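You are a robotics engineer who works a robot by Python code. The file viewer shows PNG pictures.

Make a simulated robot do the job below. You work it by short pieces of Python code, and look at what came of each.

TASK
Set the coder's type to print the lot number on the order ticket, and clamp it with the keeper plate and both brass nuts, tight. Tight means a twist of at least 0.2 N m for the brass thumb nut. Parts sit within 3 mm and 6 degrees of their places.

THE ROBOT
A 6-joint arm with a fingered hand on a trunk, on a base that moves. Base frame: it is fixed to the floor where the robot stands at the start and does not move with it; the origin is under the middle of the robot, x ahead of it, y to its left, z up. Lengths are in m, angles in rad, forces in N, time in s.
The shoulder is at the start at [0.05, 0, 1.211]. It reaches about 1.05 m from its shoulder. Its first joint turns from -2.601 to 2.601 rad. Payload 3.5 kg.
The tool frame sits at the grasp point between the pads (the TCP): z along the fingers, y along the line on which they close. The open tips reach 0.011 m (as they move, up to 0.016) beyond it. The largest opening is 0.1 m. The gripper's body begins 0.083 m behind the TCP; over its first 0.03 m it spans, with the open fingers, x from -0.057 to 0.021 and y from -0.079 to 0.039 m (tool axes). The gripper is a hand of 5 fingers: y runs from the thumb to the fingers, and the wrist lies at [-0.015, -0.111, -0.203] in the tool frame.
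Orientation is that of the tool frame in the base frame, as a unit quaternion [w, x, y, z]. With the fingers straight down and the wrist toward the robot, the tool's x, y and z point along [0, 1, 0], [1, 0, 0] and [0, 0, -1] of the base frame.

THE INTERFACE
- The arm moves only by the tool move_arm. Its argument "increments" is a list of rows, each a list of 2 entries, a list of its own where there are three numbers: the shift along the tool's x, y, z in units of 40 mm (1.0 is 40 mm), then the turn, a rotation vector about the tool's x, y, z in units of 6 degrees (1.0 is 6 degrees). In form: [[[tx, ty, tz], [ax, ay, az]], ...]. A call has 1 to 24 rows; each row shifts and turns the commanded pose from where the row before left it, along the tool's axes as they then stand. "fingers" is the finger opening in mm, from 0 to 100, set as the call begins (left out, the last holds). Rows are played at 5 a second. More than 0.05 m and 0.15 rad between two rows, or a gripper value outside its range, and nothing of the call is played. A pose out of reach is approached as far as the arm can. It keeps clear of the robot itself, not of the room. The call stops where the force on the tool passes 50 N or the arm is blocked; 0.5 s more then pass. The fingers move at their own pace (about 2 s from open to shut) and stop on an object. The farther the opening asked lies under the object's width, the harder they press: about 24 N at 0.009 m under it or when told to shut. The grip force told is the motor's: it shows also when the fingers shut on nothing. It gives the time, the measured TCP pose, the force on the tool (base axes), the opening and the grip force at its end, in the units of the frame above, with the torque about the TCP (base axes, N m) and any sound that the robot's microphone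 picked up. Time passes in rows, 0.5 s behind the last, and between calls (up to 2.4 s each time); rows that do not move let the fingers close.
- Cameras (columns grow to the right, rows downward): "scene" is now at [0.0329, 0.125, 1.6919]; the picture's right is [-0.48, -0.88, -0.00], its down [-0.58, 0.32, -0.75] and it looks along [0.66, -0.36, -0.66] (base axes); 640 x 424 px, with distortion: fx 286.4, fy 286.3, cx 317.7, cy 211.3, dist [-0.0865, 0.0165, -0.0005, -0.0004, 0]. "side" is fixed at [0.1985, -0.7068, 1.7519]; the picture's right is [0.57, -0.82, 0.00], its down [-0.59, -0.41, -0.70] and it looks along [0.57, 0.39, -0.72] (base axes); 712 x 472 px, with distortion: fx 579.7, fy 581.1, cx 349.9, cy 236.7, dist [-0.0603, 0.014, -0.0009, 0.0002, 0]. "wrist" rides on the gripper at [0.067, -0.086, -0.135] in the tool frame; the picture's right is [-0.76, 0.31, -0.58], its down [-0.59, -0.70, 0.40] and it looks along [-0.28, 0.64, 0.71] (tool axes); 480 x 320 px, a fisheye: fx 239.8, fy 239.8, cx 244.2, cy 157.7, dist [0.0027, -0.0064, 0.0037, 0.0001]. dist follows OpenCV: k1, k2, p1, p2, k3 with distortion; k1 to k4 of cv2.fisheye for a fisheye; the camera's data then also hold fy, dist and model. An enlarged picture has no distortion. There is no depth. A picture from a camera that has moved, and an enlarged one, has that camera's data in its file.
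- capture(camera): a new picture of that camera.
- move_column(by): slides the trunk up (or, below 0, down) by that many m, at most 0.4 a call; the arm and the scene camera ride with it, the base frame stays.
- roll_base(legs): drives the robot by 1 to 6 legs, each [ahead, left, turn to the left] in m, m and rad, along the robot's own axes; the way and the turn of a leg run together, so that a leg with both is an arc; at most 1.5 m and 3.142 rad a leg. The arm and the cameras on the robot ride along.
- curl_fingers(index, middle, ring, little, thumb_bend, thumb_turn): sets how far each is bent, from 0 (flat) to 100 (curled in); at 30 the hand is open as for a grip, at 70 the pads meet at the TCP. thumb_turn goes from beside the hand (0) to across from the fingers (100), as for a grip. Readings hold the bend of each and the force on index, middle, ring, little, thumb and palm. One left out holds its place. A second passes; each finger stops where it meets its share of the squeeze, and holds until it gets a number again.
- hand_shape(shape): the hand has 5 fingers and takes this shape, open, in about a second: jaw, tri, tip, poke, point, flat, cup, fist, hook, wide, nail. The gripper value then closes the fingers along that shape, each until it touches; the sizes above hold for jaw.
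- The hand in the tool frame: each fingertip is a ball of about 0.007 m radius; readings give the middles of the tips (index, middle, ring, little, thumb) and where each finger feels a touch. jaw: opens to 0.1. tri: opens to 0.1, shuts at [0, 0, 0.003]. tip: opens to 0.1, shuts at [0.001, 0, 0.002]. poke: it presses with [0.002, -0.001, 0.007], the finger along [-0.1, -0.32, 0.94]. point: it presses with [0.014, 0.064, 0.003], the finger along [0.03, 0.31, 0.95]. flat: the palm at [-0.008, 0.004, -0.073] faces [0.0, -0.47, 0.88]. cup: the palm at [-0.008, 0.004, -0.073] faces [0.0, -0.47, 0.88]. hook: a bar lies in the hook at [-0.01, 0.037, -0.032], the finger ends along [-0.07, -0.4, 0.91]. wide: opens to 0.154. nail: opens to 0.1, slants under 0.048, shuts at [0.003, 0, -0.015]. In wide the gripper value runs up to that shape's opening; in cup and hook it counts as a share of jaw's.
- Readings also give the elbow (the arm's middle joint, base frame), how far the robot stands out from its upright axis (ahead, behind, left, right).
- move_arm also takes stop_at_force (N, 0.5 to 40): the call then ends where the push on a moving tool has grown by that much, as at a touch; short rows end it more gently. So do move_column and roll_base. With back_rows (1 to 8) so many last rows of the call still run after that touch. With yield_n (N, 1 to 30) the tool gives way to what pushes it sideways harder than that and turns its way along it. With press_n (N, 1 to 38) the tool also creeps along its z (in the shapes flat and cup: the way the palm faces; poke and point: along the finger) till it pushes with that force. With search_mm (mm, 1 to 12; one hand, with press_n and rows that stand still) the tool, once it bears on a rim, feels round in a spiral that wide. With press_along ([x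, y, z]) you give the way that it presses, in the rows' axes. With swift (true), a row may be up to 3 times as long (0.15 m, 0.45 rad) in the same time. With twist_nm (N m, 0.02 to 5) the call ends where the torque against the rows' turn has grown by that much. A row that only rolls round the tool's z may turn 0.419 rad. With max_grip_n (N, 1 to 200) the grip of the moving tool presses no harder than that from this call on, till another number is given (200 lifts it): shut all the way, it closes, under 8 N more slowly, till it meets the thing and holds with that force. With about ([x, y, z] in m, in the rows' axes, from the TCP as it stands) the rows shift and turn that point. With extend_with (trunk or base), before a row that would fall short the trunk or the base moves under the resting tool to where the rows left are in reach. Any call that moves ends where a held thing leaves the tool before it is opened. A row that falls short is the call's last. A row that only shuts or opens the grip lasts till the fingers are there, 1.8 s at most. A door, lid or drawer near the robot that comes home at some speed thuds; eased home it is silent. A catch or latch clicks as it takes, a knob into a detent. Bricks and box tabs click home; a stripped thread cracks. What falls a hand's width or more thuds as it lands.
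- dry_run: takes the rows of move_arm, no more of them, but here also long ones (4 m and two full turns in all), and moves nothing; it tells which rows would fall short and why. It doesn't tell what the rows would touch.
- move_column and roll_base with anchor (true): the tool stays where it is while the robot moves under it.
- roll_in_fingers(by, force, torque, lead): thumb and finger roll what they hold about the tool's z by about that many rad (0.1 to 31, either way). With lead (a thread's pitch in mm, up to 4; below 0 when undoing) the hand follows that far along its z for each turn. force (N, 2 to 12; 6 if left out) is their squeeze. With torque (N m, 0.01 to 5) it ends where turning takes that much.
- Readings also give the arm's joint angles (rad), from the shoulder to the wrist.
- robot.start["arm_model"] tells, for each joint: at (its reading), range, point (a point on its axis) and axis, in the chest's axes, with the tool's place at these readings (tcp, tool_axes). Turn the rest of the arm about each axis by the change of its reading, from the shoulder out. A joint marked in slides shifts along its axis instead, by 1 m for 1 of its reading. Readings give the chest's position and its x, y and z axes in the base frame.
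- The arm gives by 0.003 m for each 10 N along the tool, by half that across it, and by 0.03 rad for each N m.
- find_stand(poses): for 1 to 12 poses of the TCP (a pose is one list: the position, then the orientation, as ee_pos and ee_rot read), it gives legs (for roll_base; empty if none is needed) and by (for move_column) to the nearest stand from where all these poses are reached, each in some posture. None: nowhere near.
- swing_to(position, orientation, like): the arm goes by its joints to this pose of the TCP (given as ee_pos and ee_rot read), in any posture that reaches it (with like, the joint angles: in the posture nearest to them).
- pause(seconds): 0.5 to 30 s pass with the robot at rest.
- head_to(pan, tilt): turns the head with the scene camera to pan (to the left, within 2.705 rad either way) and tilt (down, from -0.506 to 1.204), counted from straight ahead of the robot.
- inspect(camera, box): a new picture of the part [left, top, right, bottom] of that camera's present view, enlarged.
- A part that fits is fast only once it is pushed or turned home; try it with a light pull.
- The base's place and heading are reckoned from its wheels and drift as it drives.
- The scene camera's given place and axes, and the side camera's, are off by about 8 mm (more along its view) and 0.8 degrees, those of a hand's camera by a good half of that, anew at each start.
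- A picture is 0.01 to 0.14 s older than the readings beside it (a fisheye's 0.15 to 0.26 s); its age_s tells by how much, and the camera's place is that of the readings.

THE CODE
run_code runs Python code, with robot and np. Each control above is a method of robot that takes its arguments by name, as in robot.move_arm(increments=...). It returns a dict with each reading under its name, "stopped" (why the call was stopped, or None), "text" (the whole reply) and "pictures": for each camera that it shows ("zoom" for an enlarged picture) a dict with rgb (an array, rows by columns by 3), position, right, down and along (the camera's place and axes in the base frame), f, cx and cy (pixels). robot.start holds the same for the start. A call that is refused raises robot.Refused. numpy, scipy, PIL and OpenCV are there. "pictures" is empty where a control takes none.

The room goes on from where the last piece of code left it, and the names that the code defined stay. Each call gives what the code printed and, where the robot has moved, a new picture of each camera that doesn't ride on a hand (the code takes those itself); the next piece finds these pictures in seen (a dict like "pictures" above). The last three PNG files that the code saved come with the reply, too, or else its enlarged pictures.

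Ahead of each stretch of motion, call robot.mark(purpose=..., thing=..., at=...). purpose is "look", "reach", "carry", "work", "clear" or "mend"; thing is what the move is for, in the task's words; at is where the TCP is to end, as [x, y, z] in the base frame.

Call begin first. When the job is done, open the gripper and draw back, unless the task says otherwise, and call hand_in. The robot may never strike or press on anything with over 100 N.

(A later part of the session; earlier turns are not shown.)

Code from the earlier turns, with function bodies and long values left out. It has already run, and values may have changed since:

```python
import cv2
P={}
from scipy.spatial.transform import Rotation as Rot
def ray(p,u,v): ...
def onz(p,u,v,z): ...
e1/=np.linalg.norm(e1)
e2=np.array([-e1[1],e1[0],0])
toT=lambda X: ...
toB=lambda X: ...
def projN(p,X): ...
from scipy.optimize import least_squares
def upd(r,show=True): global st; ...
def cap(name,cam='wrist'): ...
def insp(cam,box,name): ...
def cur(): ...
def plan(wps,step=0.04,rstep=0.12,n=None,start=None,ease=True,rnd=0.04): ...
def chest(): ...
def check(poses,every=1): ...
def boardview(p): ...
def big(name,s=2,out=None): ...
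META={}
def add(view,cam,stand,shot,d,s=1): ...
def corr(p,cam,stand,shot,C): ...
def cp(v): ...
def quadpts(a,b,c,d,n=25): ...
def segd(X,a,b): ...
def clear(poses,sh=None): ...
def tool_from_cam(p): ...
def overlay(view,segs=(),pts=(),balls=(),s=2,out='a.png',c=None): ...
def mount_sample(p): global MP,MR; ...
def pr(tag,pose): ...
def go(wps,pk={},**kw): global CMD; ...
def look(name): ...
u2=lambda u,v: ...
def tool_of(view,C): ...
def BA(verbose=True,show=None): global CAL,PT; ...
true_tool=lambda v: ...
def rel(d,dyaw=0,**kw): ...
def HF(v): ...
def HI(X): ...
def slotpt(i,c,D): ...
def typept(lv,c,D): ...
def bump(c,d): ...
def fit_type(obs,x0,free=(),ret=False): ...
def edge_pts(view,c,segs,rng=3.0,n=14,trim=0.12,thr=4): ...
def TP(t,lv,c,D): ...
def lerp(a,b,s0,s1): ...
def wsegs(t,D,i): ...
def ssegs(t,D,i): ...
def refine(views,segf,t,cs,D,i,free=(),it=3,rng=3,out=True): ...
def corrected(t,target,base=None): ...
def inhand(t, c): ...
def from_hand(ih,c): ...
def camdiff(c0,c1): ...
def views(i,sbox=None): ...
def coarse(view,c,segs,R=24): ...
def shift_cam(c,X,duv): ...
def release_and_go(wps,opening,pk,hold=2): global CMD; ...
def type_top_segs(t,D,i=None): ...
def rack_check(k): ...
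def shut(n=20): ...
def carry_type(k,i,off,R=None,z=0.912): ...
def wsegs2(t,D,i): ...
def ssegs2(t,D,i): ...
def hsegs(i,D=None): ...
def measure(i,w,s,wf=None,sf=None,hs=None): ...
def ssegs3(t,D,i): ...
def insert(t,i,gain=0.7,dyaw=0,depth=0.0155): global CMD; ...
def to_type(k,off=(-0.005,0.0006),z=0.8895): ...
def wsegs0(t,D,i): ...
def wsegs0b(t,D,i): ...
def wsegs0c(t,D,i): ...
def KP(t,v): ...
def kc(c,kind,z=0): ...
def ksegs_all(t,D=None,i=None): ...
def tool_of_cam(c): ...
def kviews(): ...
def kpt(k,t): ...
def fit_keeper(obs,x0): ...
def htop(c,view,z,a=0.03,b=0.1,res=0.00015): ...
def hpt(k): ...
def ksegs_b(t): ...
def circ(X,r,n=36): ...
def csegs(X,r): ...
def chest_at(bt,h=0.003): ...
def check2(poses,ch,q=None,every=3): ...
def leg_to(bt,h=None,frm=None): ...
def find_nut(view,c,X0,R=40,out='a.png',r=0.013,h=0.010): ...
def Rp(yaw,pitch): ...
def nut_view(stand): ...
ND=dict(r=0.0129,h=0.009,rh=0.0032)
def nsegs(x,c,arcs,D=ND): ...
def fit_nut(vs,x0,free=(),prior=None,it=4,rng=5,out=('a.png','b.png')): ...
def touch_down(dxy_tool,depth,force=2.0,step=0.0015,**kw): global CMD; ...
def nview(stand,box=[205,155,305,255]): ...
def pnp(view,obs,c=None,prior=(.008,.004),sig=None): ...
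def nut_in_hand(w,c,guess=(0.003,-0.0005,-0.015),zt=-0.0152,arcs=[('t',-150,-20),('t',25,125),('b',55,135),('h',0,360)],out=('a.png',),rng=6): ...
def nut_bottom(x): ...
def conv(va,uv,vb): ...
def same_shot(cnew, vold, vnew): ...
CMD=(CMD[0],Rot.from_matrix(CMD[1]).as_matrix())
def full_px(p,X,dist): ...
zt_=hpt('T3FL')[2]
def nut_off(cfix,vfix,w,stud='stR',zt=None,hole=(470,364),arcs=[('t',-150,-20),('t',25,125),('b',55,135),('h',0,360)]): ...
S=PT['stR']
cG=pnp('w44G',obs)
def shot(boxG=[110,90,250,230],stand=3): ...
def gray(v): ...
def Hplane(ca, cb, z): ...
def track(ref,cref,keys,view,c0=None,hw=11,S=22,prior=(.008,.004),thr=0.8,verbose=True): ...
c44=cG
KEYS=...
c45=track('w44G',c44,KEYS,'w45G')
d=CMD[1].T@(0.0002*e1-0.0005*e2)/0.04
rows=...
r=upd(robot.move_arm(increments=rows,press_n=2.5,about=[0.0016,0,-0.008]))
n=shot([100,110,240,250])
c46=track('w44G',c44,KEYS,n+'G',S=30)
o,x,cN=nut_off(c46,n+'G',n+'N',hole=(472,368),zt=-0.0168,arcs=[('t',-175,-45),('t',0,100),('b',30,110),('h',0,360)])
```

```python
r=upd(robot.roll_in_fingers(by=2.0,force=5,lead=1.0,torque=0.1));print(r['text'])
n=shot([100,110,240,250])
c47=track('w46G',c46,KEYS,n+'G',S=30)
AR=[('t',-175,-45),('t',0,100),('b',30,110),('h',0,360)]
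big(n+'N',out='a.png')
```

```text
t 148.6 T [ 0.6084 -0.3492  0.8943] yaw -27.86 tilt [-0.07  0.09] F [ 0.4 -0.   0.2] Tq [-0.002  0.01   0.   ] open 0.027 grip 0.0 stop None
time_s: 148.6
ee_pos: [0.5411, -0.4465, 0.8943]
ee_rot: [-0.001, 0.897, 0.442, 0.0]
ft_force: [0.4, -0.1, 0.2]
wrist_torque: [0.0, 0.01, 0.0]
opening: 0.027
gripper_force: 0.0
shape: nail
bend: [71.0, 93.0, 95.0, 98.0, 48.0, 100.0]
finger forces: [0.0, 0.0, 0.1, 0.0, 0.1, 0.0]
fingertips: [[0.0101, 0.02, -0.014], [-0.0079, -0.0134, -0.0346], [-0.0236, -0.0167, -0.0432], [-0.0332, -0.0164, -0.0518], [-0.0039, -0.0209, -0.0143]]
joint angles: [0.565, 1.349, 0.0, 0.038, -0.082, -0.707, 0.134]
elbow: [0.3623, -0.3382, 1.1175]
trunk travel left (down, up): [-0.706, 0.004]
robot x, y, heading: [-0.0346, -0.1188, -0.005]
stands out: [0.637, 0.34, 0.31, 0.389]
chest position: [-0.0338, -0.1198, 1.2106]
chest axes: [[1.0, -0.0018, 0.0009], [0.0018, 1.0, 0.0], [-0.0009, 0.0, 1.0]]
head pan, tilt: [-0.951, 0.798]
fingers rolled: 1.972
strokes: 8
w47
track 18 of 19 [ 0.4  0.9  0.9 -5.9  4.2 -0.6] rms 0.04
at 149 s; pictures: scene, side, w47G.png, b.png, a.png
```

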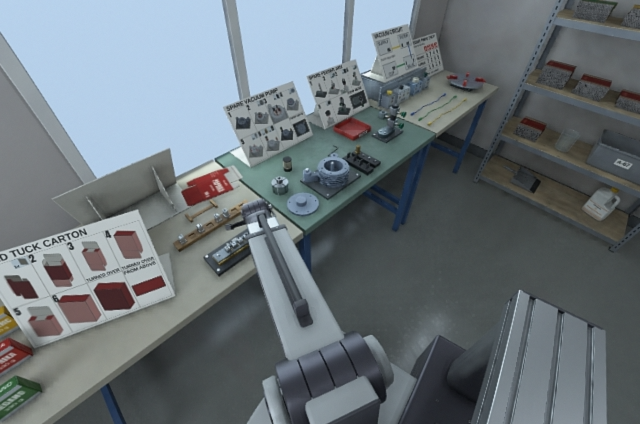

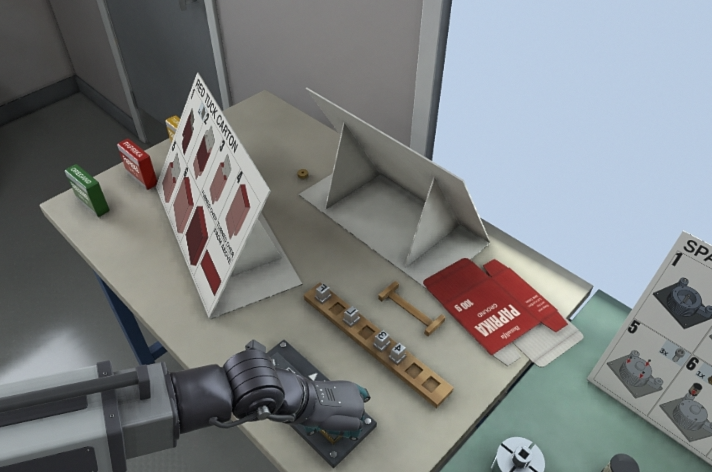

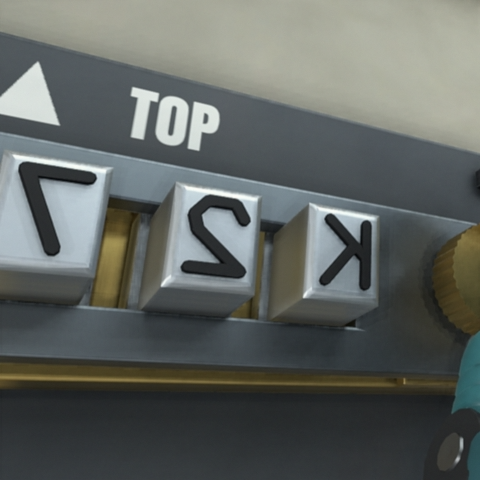

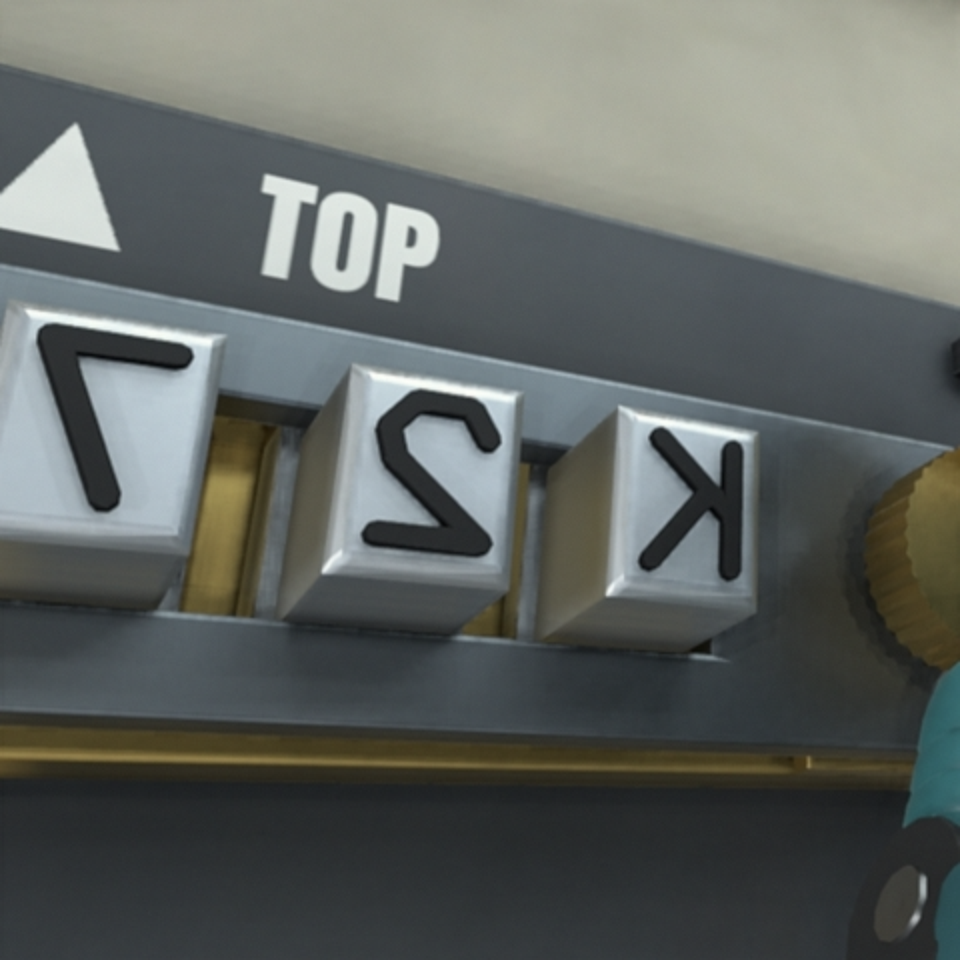

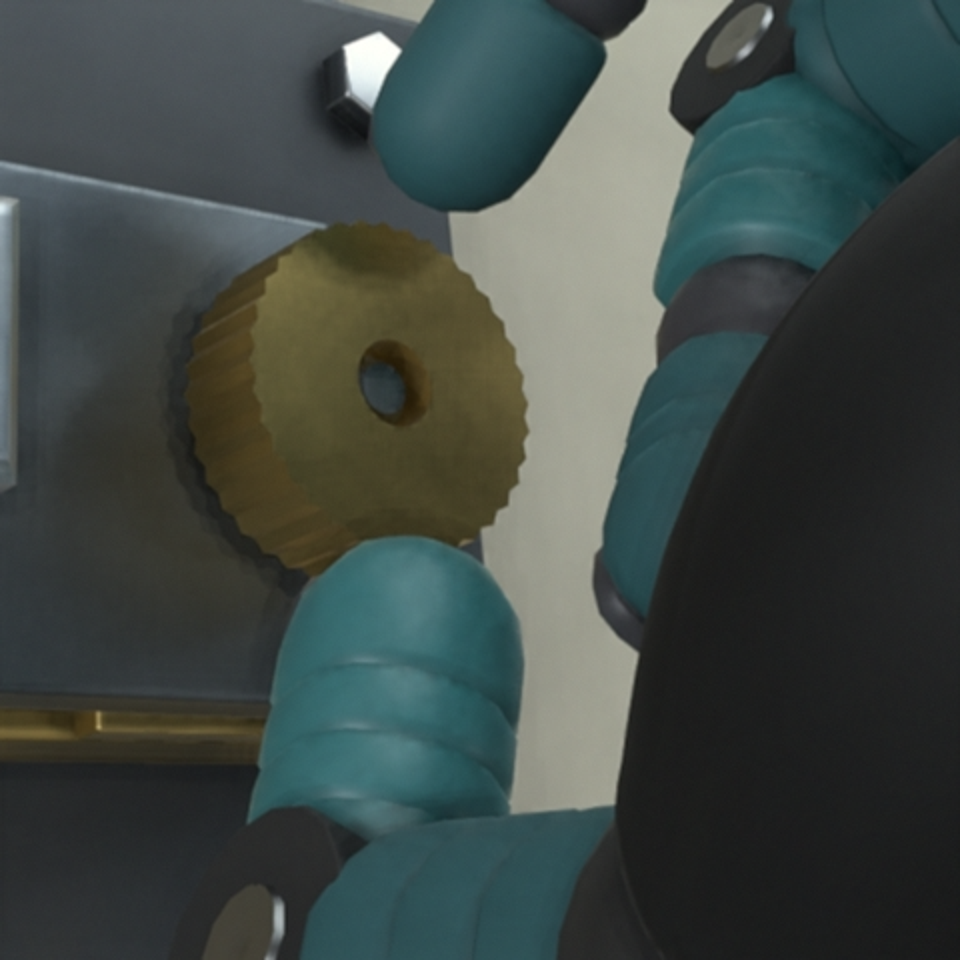

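```python
cN=same_shot(c47,'w47G','w47N');p,R=tool_of_cam(cN);print('true TCP',toT(p))
o_,d_=ray(cN,*u2(396,383));A=np.c_[d_[:2]];t=np.linalg.lstsq(A,S[:2]-o_[:2],rcond=None)[0][0];X=o_+t*d_;print('hole centre nearest to stud axis',toT(X),(toT(X-S)*1000).round(2))
x,D=fit_nut([('w47N',cN,[('t',-175,-45),('t',0,150),('b',30,130),('h',0,360)])],np.r_[X,0,0],free=('r','h','rh'),prior=np.array([.01,.01,.00003,.1,.1]),rng=5,out=('c.png',))
print((toT(x[:3]-S)*1000).round(2))
print('stud tip by ray',(toT(onz(cN,*u2(382,388),S[2])-S)*1000).round(2))
insp('wrist',[225,178,265,218],'w47Z');META['w47Z']=('wrist',3,'w47');big('w47Z',out='b.png')
overlay('w47N',segs=csegs(np.r_[S[:2],0.8853],0.013)+csegs(S,0.0024)+nsegs(x,cN,[('t',0,360),('b',0,360),('h',0,360)],D),c=cN,out='a.png')
```

```text
true TCP [ 0.6059 -0.3519  0.8931]
hole centre nearest to stud axis [ 0.6079 -0.3509  0.901 ] [-0.04 -0.02  1.61]
nut top [ 0.6079 -0.3507  0.901 ] sd mm [0.03 0.04 0.03] tilt deg [0.3 0.2] [0.4 0.5] {'r': 12.89, 'h': 8.88, 'rh': 3.34}
[-0.01  0.19  1.61]
stud tip by ray [0.02 0.12 0.  ]
at 149 s; pictures: w47Z.png, b.png, a.png
```

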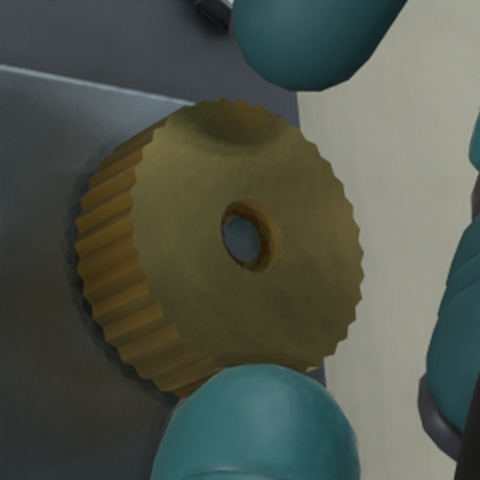

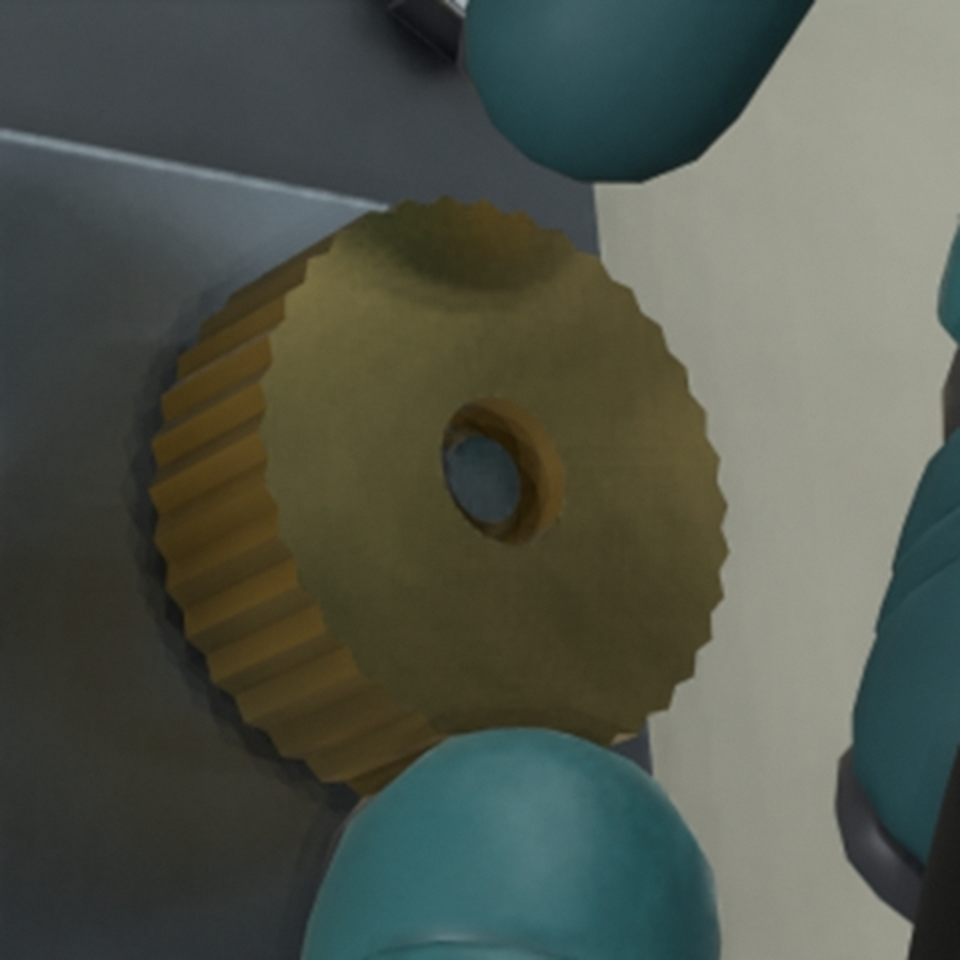

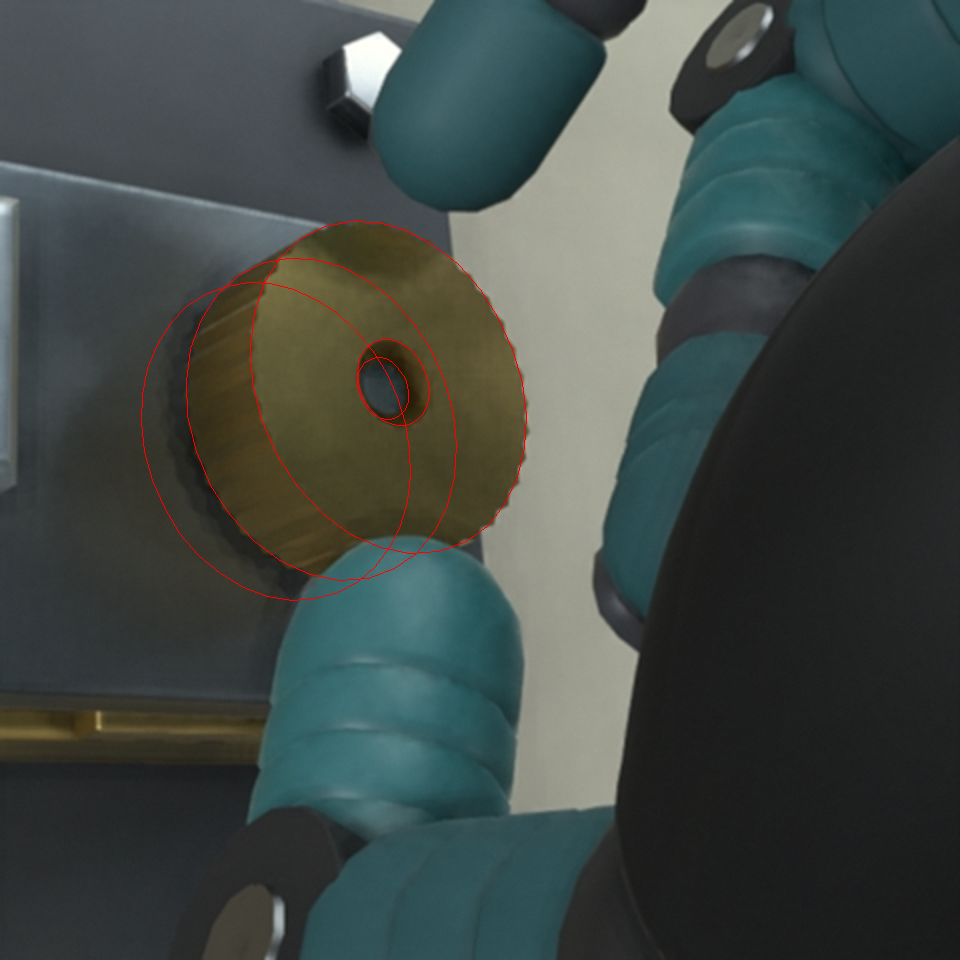

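```python
ND.update(r=0.0129,h=0.009)
def resync(name):
    global CMD
    p,R=tool_from_cam(P[name]);CMD=(p,Rot.from_matrix(R).as_matrix())
cap('tmp');resync('tmp');pr('CMD',CMD)
ptrue=tool_of_cam(cN)[0];PIN=np.array([0.0024,-0.0005,0])
R1=CMD[1]@Rot.from_rotvec([0,0,-np.radians(26)]).as_matrix()
tt=S-R1@PIN;tt[2]=0.901-0.0165
tgt=toT(CMD[0]+tt-ptrue);print(tgt,toT(tt))
robot.mark(purpose='reach',thing='right brass nut',at=[float(v) for v in toB(tgt)])
r=go([(tgt,R1)],pk=dict(step=0.004,rstep=0.1),hold=2,fingers=34);print(r['fingertips'],r['finger forces'])
n=shot([110,80,250,220])
c48=track('w44G',c44,KEYS,n+'G',S=30);cN=same_shot(c48,n+'G',n+'N');p,R=tool_of_cam(cN);pr('true',(p,R));print('stud in tool',(R.T@(S-p)*1000).round(1))
```

```text
CMD [ 0.6074 -0.3502  0.8937] yaw -27.89 tilt [0.04 0.13]
[ 0.6099 -0.3516  0.8851] [ 0.6084 -0.3533  0.8845]
t 150.7 T [ 0.612  -0.3523  0.8855] yaw -2.26 tilt [-0.07 -0.25] F [ 0.6 -0.2 -0.3] Tq [ 0.    0.   -0.01] open 0.0335 grip 0.0 stop None
[[0.002, 0.0243, -0.0143], [-0.0082, -0.0112, -0.0318], [-0.0221, -0.0165, -0.041], [-0.0332, -0.0159, -0.0499], [0.002, -0.0247, -0.0148]] [0.0, 0.0, 0.0, 0.1, 0.0, 0.1]
w48
track 19 of 19 [-0.6  4.2  0.7  3.3  1.3  0.5] rms 0.16
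true [ 0.609  -0.3536  0.8837] yaw -2.21 tilt [ 0.19 -0.24]
stud in tool [  2.6  -1.1 -15.7]
at 151 s; pictures: scene, side, w48G.png, a.png, b.png
```

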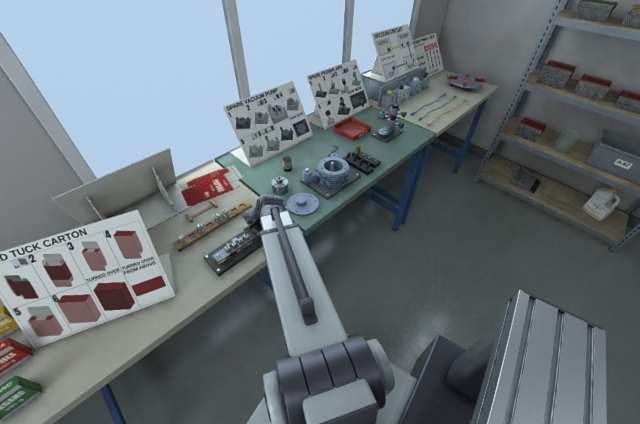

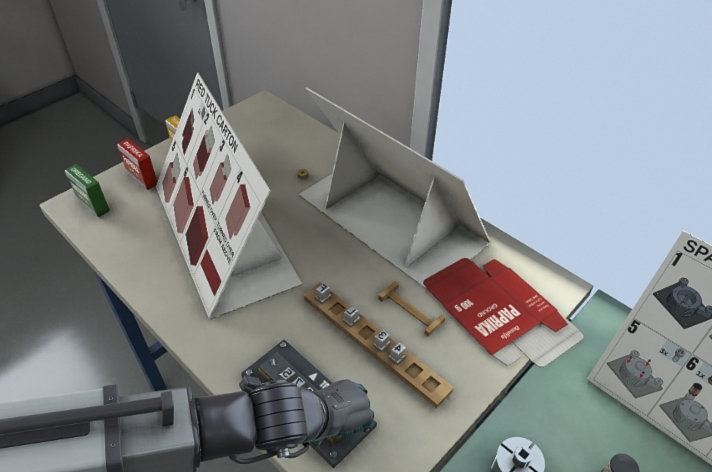

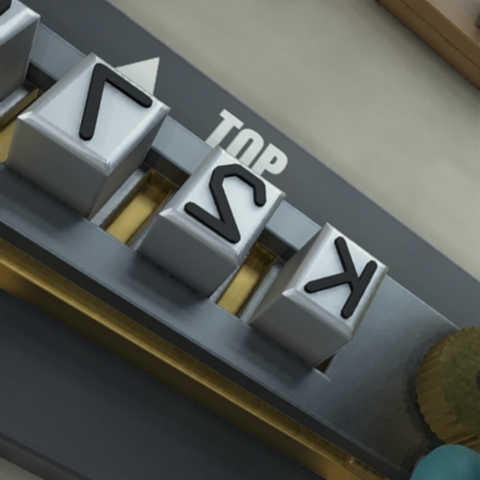

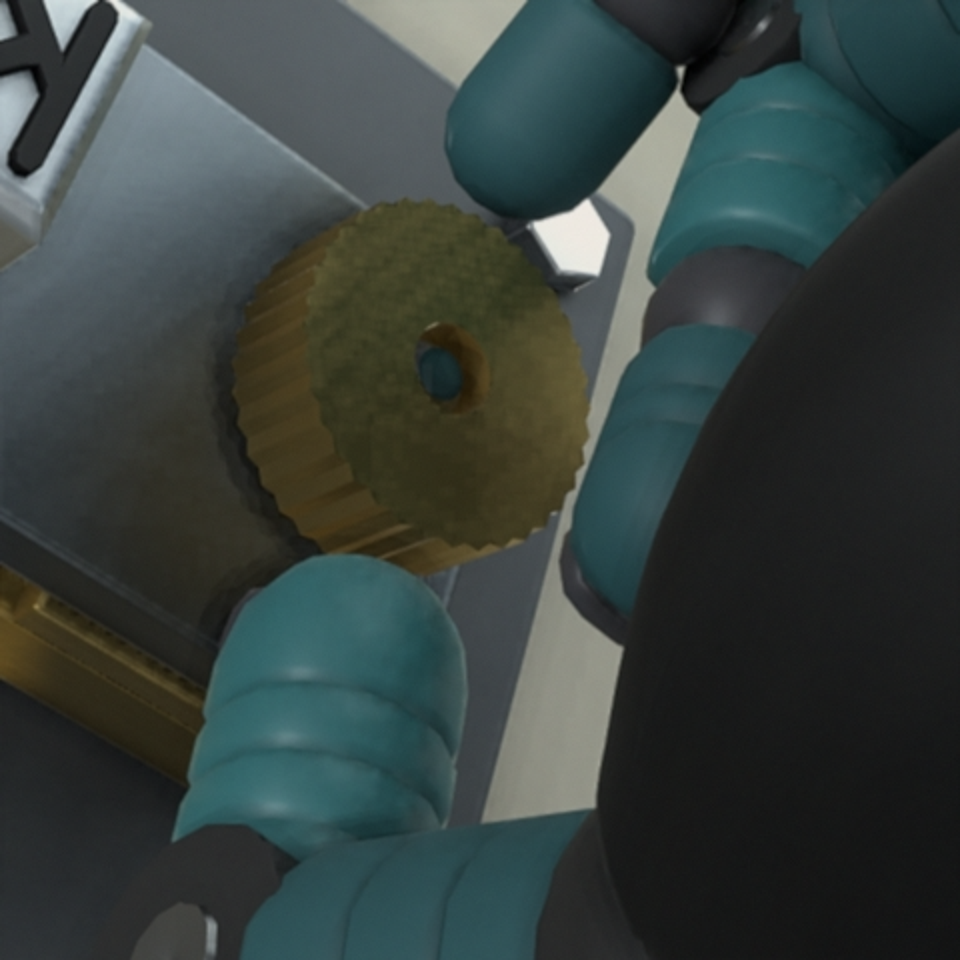

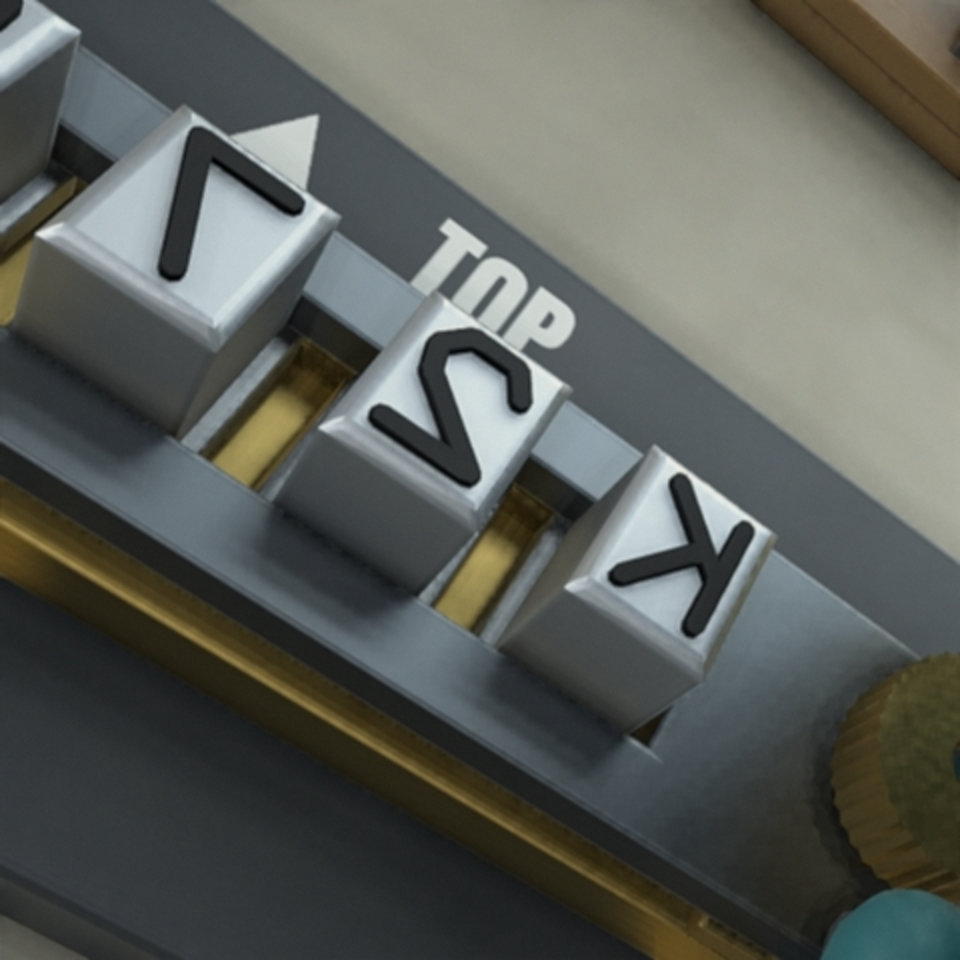

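```python
def nut_on(n,ref,cref,keys,stud='stR',ztop=0.901,arcs=None,S_=30,out='c.png'):
    cG=track(ref,cref,keys,n+'G',S=S_);cN=same_shot(cG,n+'G',n+'N');p,R=tool_of_cam(cN);pr('true',(p,R));St=PT[stud];print('stud in tool',(R.T@(St-p)*1000).round(1))
    yaw=np.degrees(np.arctan2(R[:,1]@e2,R[:,1]@e1));arcs=arcs or [('t',-150+yaw,-35+yaw),('t',25+yaw,135+yaw),('b',55+yaw,135+yaw)]
    best=None
    for z in np.arange(ztop-0.004,ztop+0.0011,0.0005):
        sg=nsegs(np.r_[St[:2],z,0,0],cN,arcs);sc=len(edge_pts(n+'N',cN,sg,rng=1.5,n=4,trim=0.125,thr=4))
        if best is None or sc>best[0]: best=(sc,z)
    x,D=fit_nut([(n+'N',cN,arcs)],np.r_[St[:2],best[1],0,0],free=(),prior=np.array([.00003,.00003,.01,.0005,.0005]),rng=4,out=(out,))
    print('nut top z %.4f, in tool %.1f'%(x[2],(R.T@(x[:3]-p))[2]*1000));return cG,x
_,x48=nut_on('w48','w44G',c44,KEYS)
robot.mark(purpose='work',thing='right brass nut',at=[float(v) for v in toB(tgt-[0,0,0.003])])
r=upd(robot.roll_in_fingers(by=6.28,force=6,lead=1.0,torque=0.25));print(r['text'])
n=shot([110,80,250,220]);c49,x49=nut_on(n,'w48G',c48,KEYS)
```

```text
track 19 of 19 [-0.6  4.2  0.7  3.3  1.3  0.5] rms 0.16
true [ 0.609  -0.3536  0.8837] yaw -2.21 tilt [ 0.19 -0.24]
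stud in tool [  2.6  -1.1 -15.7]
nut top [ 0.608  -0.3509  0.9009] sd mm [0.03 0.03 0.08] tilt deg [0. 0.] [0. 0.] {}
nut top z 0.9009, in tool -17.2
t 179.8 T [ 0.6121 -0.3518  0.8837] yaw -2.35 tilt [-0.07 -0.25] F [ 0.   0.3 -0.8] Tq [ 0.006  0.021 -0.03 ] open 0.0283 grip 0.1 stop None
time_s: 179.8
ee_pos: [0.5443, -0.4496, 0.8837]
ee_rot: [0.001, 0.777, 0.629, -0.002]
ft_force: [0.1, 0.3, -0.8]
mean force: [-0.24, -0.04, 0.41]
wrist_torque: [0.01, 0.02, -0.03]
opening: 0.0283
gripper_force: 0.1
shape: nail
bend: [71.0, 93.0, 95.0, 98.0, 47.0, 100.0]
finger forces: [0.0, 0.0, 0.0, 0.0, 0.0, 0.0]
fingertips: [[0.0091, 0.0215, -0.0136], [-0.0075, -0.0114, -0.0356], [-0.0231, -0.017, -0.0431], [-0.0334, -0.0171, -0.0517], [-0.0032, -0.0209, -0.015]]
joint angles: [0.654, 1.339, 0.0, 0.059, 0.375, -0.777, -0.641]
elbow: [0.3561, -0.3796, 1.1096]
trunk travel left (down, up): [-0.706, 0.004]
robot x, y, heading: [-0.0345, -0.1187, -0.005]
stands out: [0.641, 0.34, 0.31, 0.394]
chest position: [-0.0337, -0.1199, 1.2106]
chest axes: [[1.0, -0.0017, 0.0009], [0.0017, 1.0, 0.0001], [-0.0009, -0.0001, 1.0]]
head pan, tilt: [-0.951, 0.798]
fingers rolled: 6.231
strokes: 13
w49
track 19 of 19 [-0.8  3.4 -1.4  3.6  1.1  0.7] rms 0.08
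true [ 0.6094 -0.3529  0.8824] yaw -2.30 tilt [ 0.18 -0.18]
stud in tool [  1.9  -1.4 -17.1]
nut top [ 0.608  -0.3509  0.8994] sd mm [0.03 0.03 0.07] tilt deg [0. 0.] [0. 0.] {}
nut top z 0.8994, in tool -17.1
at 180 s; pictures: scene, side, a.png, b.png, c.png
```

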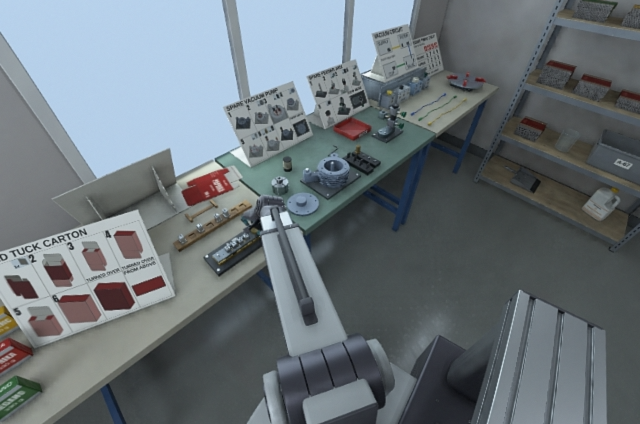

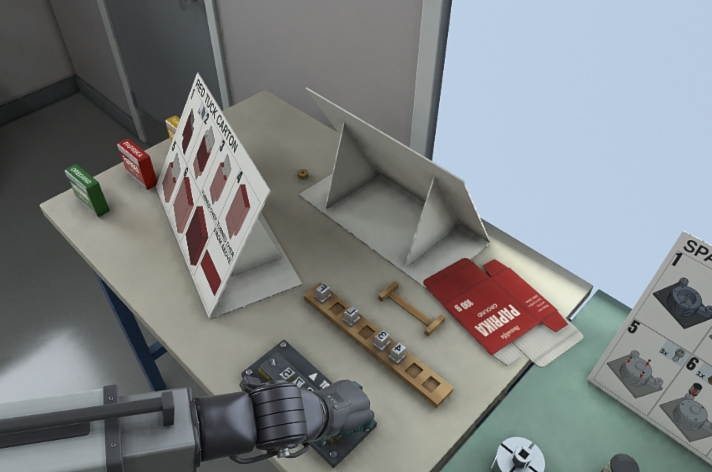

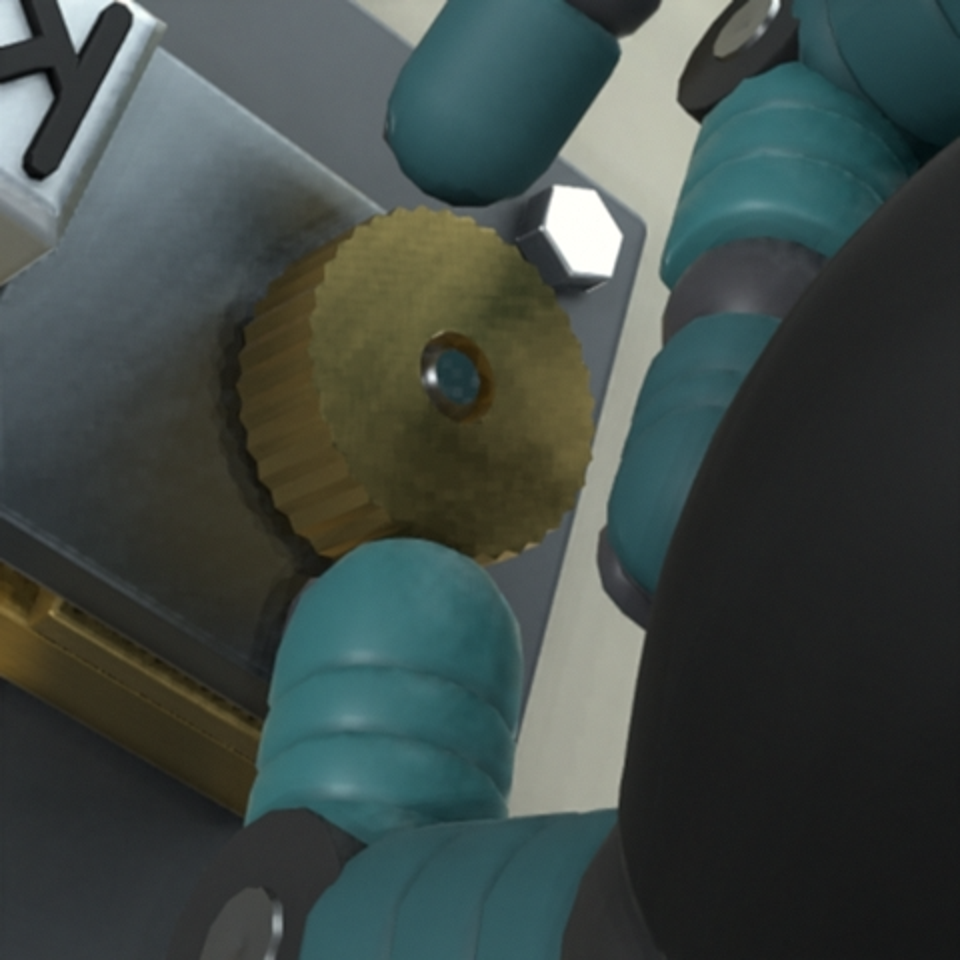

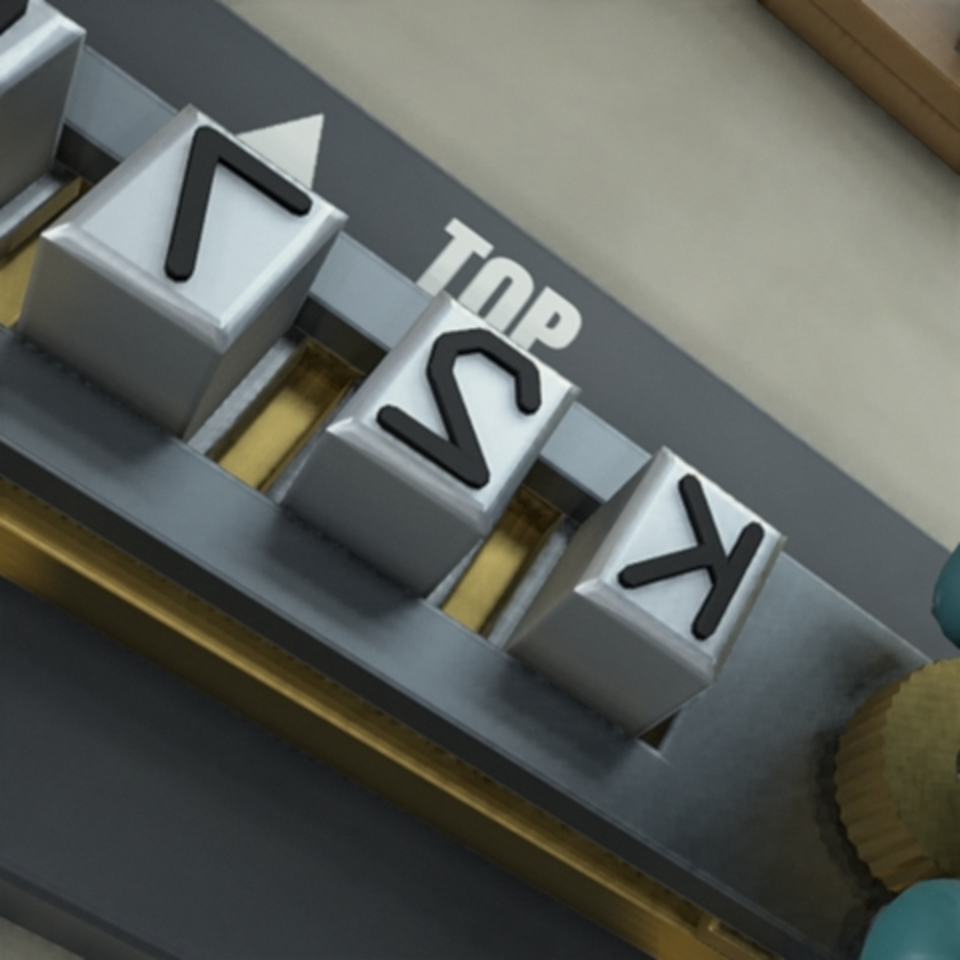

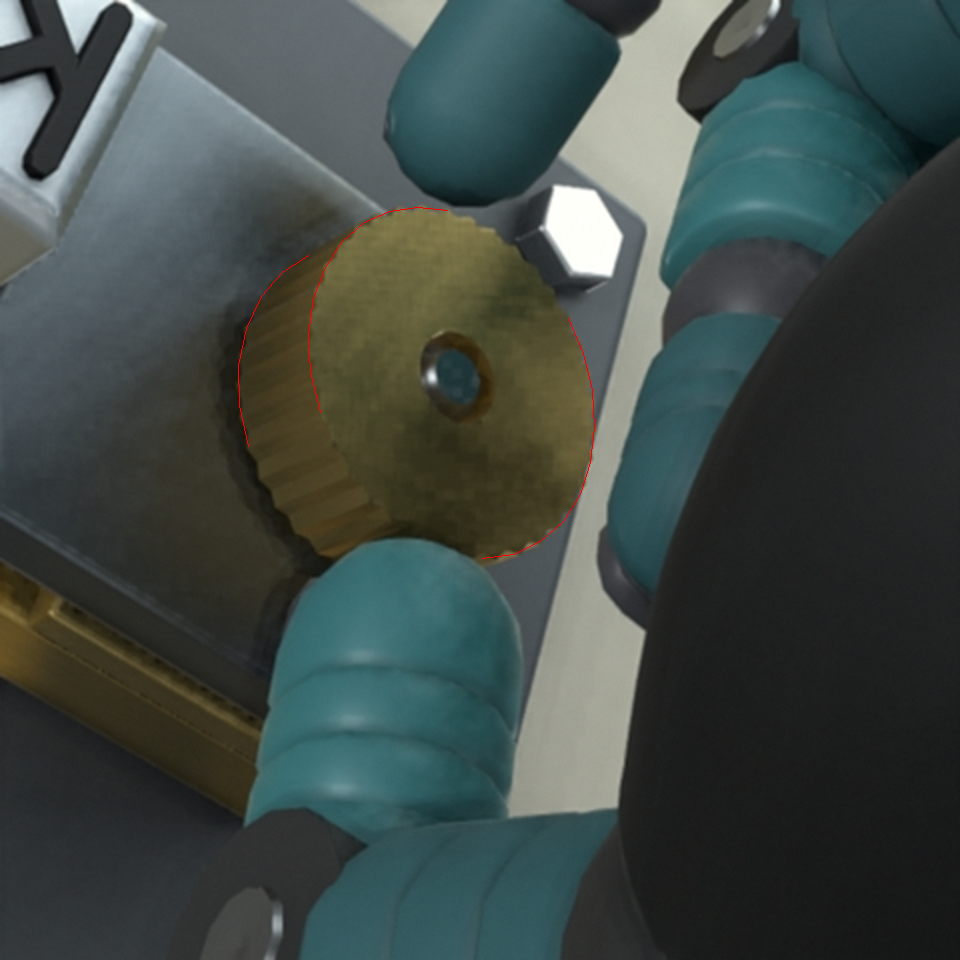

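```python
r=upd(robot.roll_in_fingers(by=14,force=6,lead=1.2,torque=0.28));print(r['text'])
n=shot([110,80,250,220]);c50,x50=nut_on(n,'w49G',c49,KEYS,ztop=0.8985,S_=40)
```

```text
t 269.7 T [ 0.6115 -0.3572  0.8892] yaw 18.52 tilt [-1.4 -0.1] F [ 0.3 -0.9 -0.1] Tq [-0.012  0.008  0.   ] open 0.0427 grip 0.0 stop the twist at the wrist rose to the torque asked for
time_s: 269.7
ee_pos: [0.5428, -0.4549, 0.8892]
ee_rot: [-0.01, 0.65, 0.759, -0.007]
ft_force: [0.2, -0.9, -0.1]
wrist_torque: [-0.01, 0.01, 0.0]
opening: 0.0427
gripper_force: 0.0
shape: nail
bend: [63.0, 91.0, 94.0, 96.0, 44.0, 100.0]
finger forces: [0.0, 0.1, 0.1, 0.1, 0.0, 0.0]
fingertips: [[0.0017, 0.0284, -0.0145], [-0.0091, -0.0126, -0.0311], [-0.0238, -0.0174, -0.0413], [-0.0328, -0.0163, -0.0488], [0.0018, -0.0291, -0.0138]]
joint angles: [0.712, 1.368, 0.0, 0.093, 0.553, -1.012, -1.079]
elbow: [0.368, -0.4229, 1.1154]
trunk travel left (down, up): [-0.706, 0.004]
robot x, y, heading: [-0.0346, -0.1187, -0.005]
stands out: [0.643, 0.34, 0.31, 0.421]
chest position: [-0.0337, -0.1201, 1.2106]
chest axes: [[1.0, -0.0017, 0.0009], [0.0017, 1.0, 0.0002], [-0.0009, -0.0002, 1.0]]
head pan, tilt: [-0.951, 0.798]
fingers rolled: 11.31
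strokes: 20
stopped: the twist at the wrist rose to the torque asked for
w50
track 17 of 19 [ -2.9  -0.7   0.3 -17.2  16.4  44. ] rms 0.55
true [ 0.609  -0.3578  0.8881] yaw 15.81 tilt [-1.22  0.68]
stud in tool [  7.1   0.7 -11.2]
nut top [ 0.6079 -0.3509  0.8966] sd mm [0.03 0.03 0.08] tilt deg [0. 0.] [0. 0.] {}
nut top z 0.8966, in tool -8.4
at 270 s; pictures: scene, side, a.png, b.png, c.png
```

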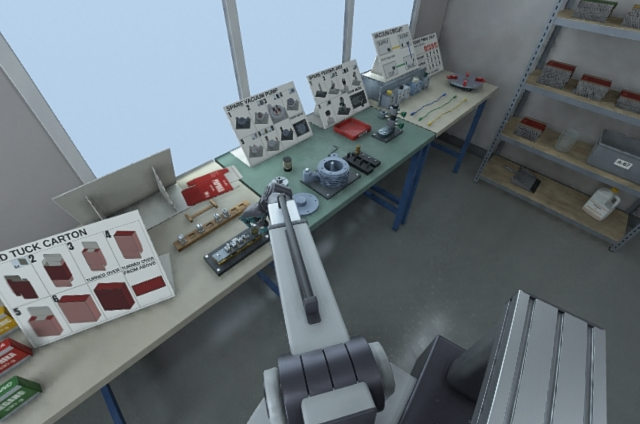

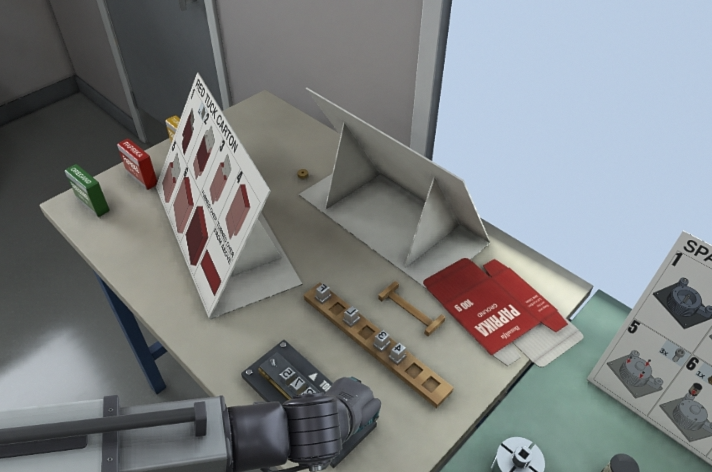

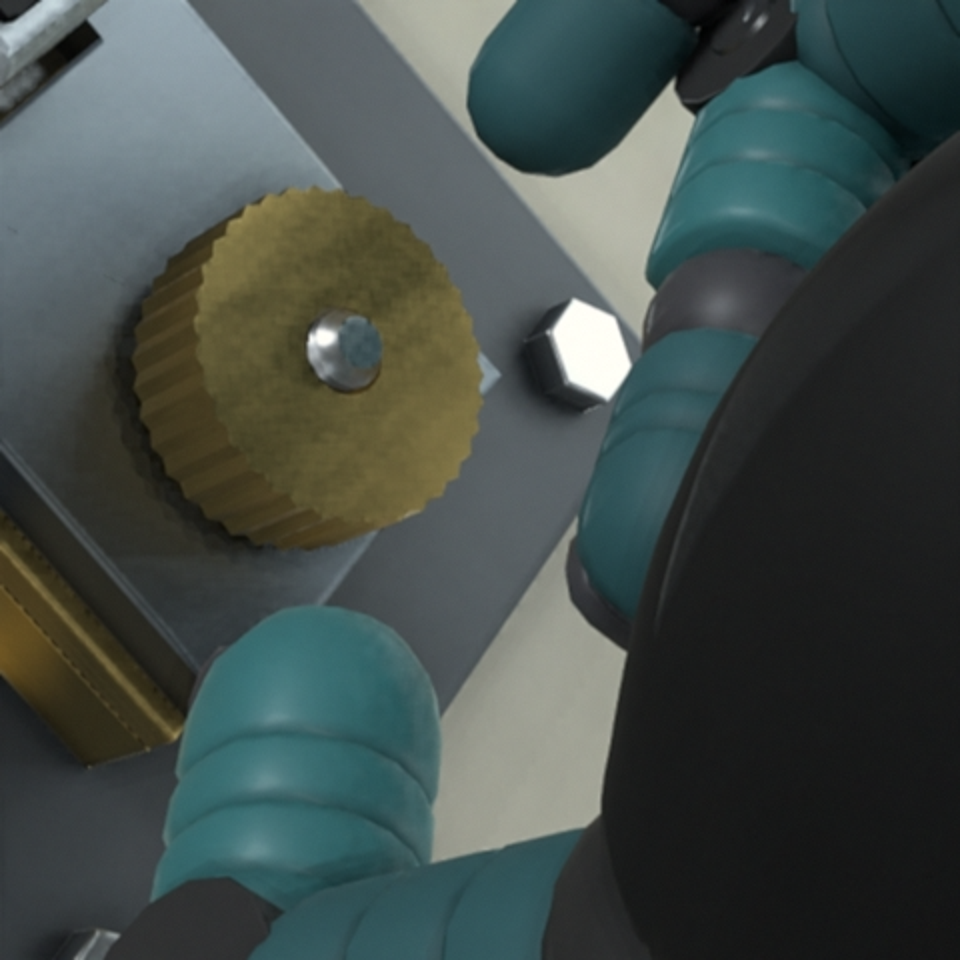

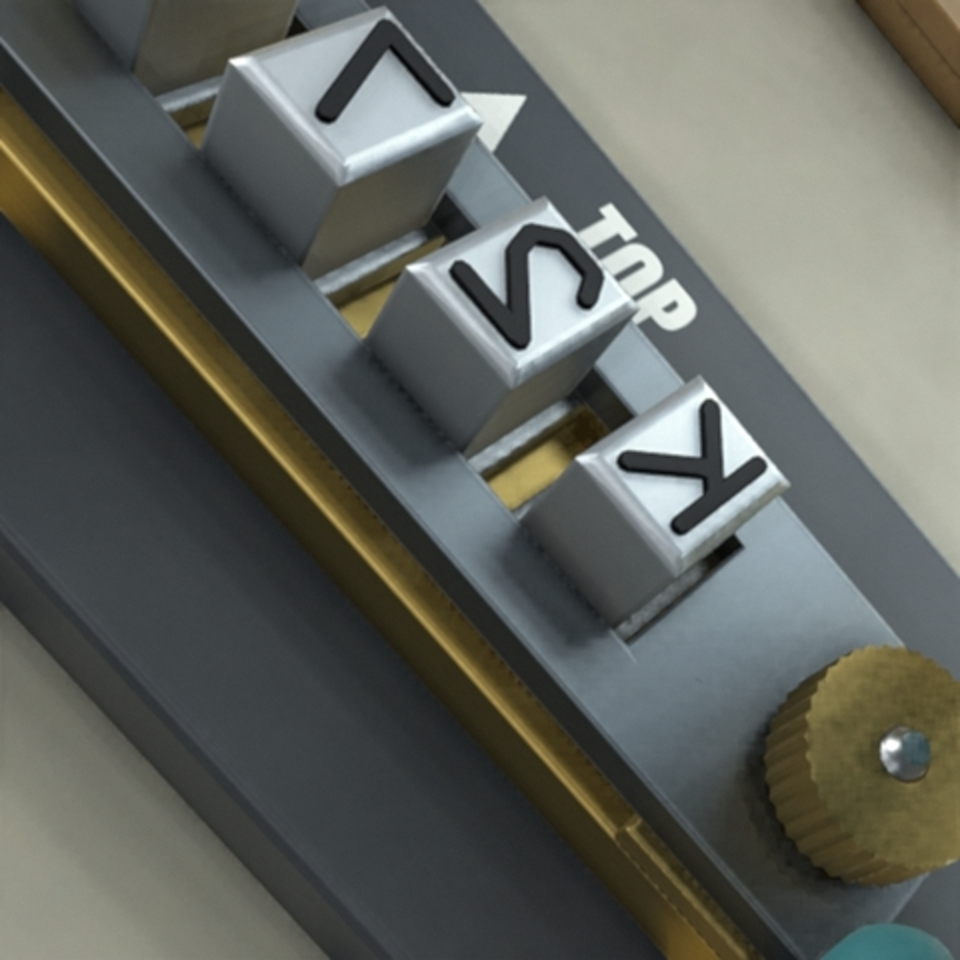

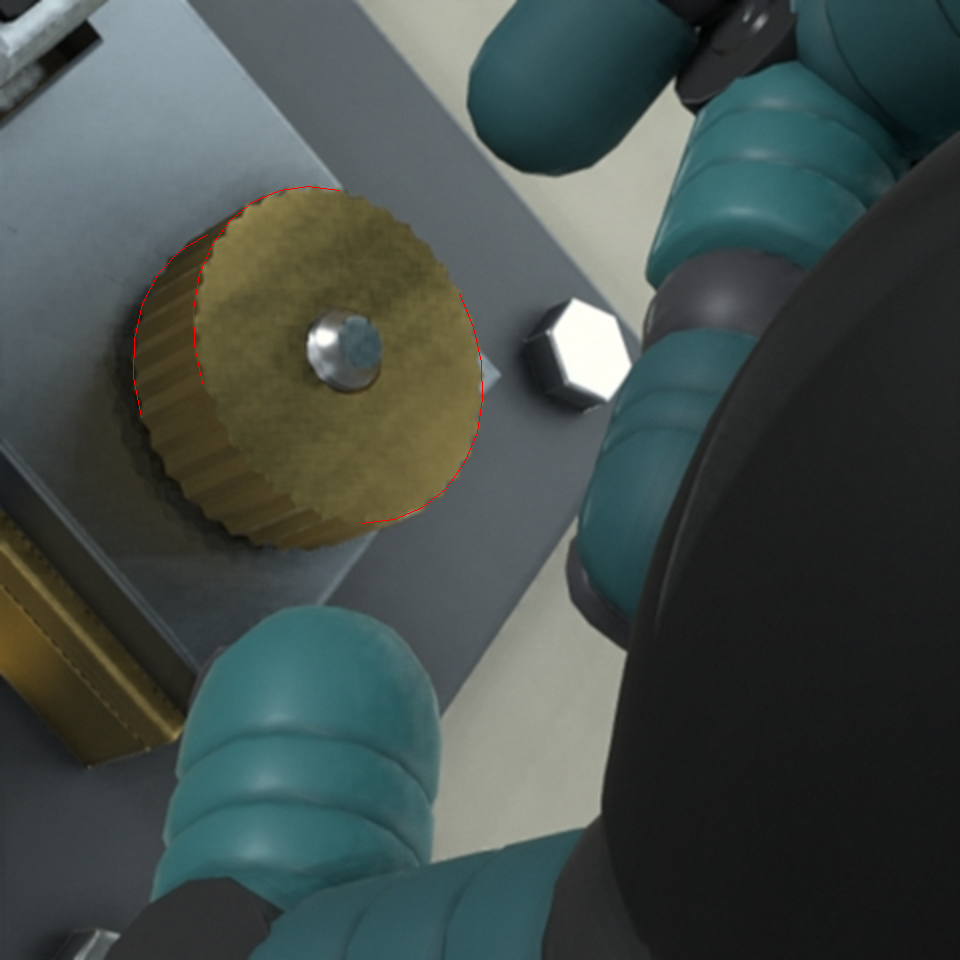

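```python
n=shot([110,80,250,220]);c51,x51=nut_on(n,'w49G',c49,KEYS,ztop=0.8985,S_=40)
pr('odo',tool_from_cam(cap('tmp')));print(P['tmp'].get('age_s'))
insp('side',[250,330,390,470],'s51')
```

```text
w51
track 17 of 19 [ -2.9  -0.7   0.3 -17.2  16.4  44. ] rms 0.55
true [ 0.609  -0.3578  0.8881] yaw 15.81 tilt [-1.22  0.68]
stud in tool [  7.1   0.7 -11.2]
nut top [ 0.6079 -0.3509  0.8966] sd mm [0.03 0.03 0.08] tilt deg [0. 0.] [0. 0.] {}
nut top z 0.8966, in tool -8.4
odo [ 0.6111 -0.3572  0.8897] yaw 18.56 tilt [-1.52 -0.12]
0.244
at 270 s; pictures: c.png, tmp.png, s51.png
```

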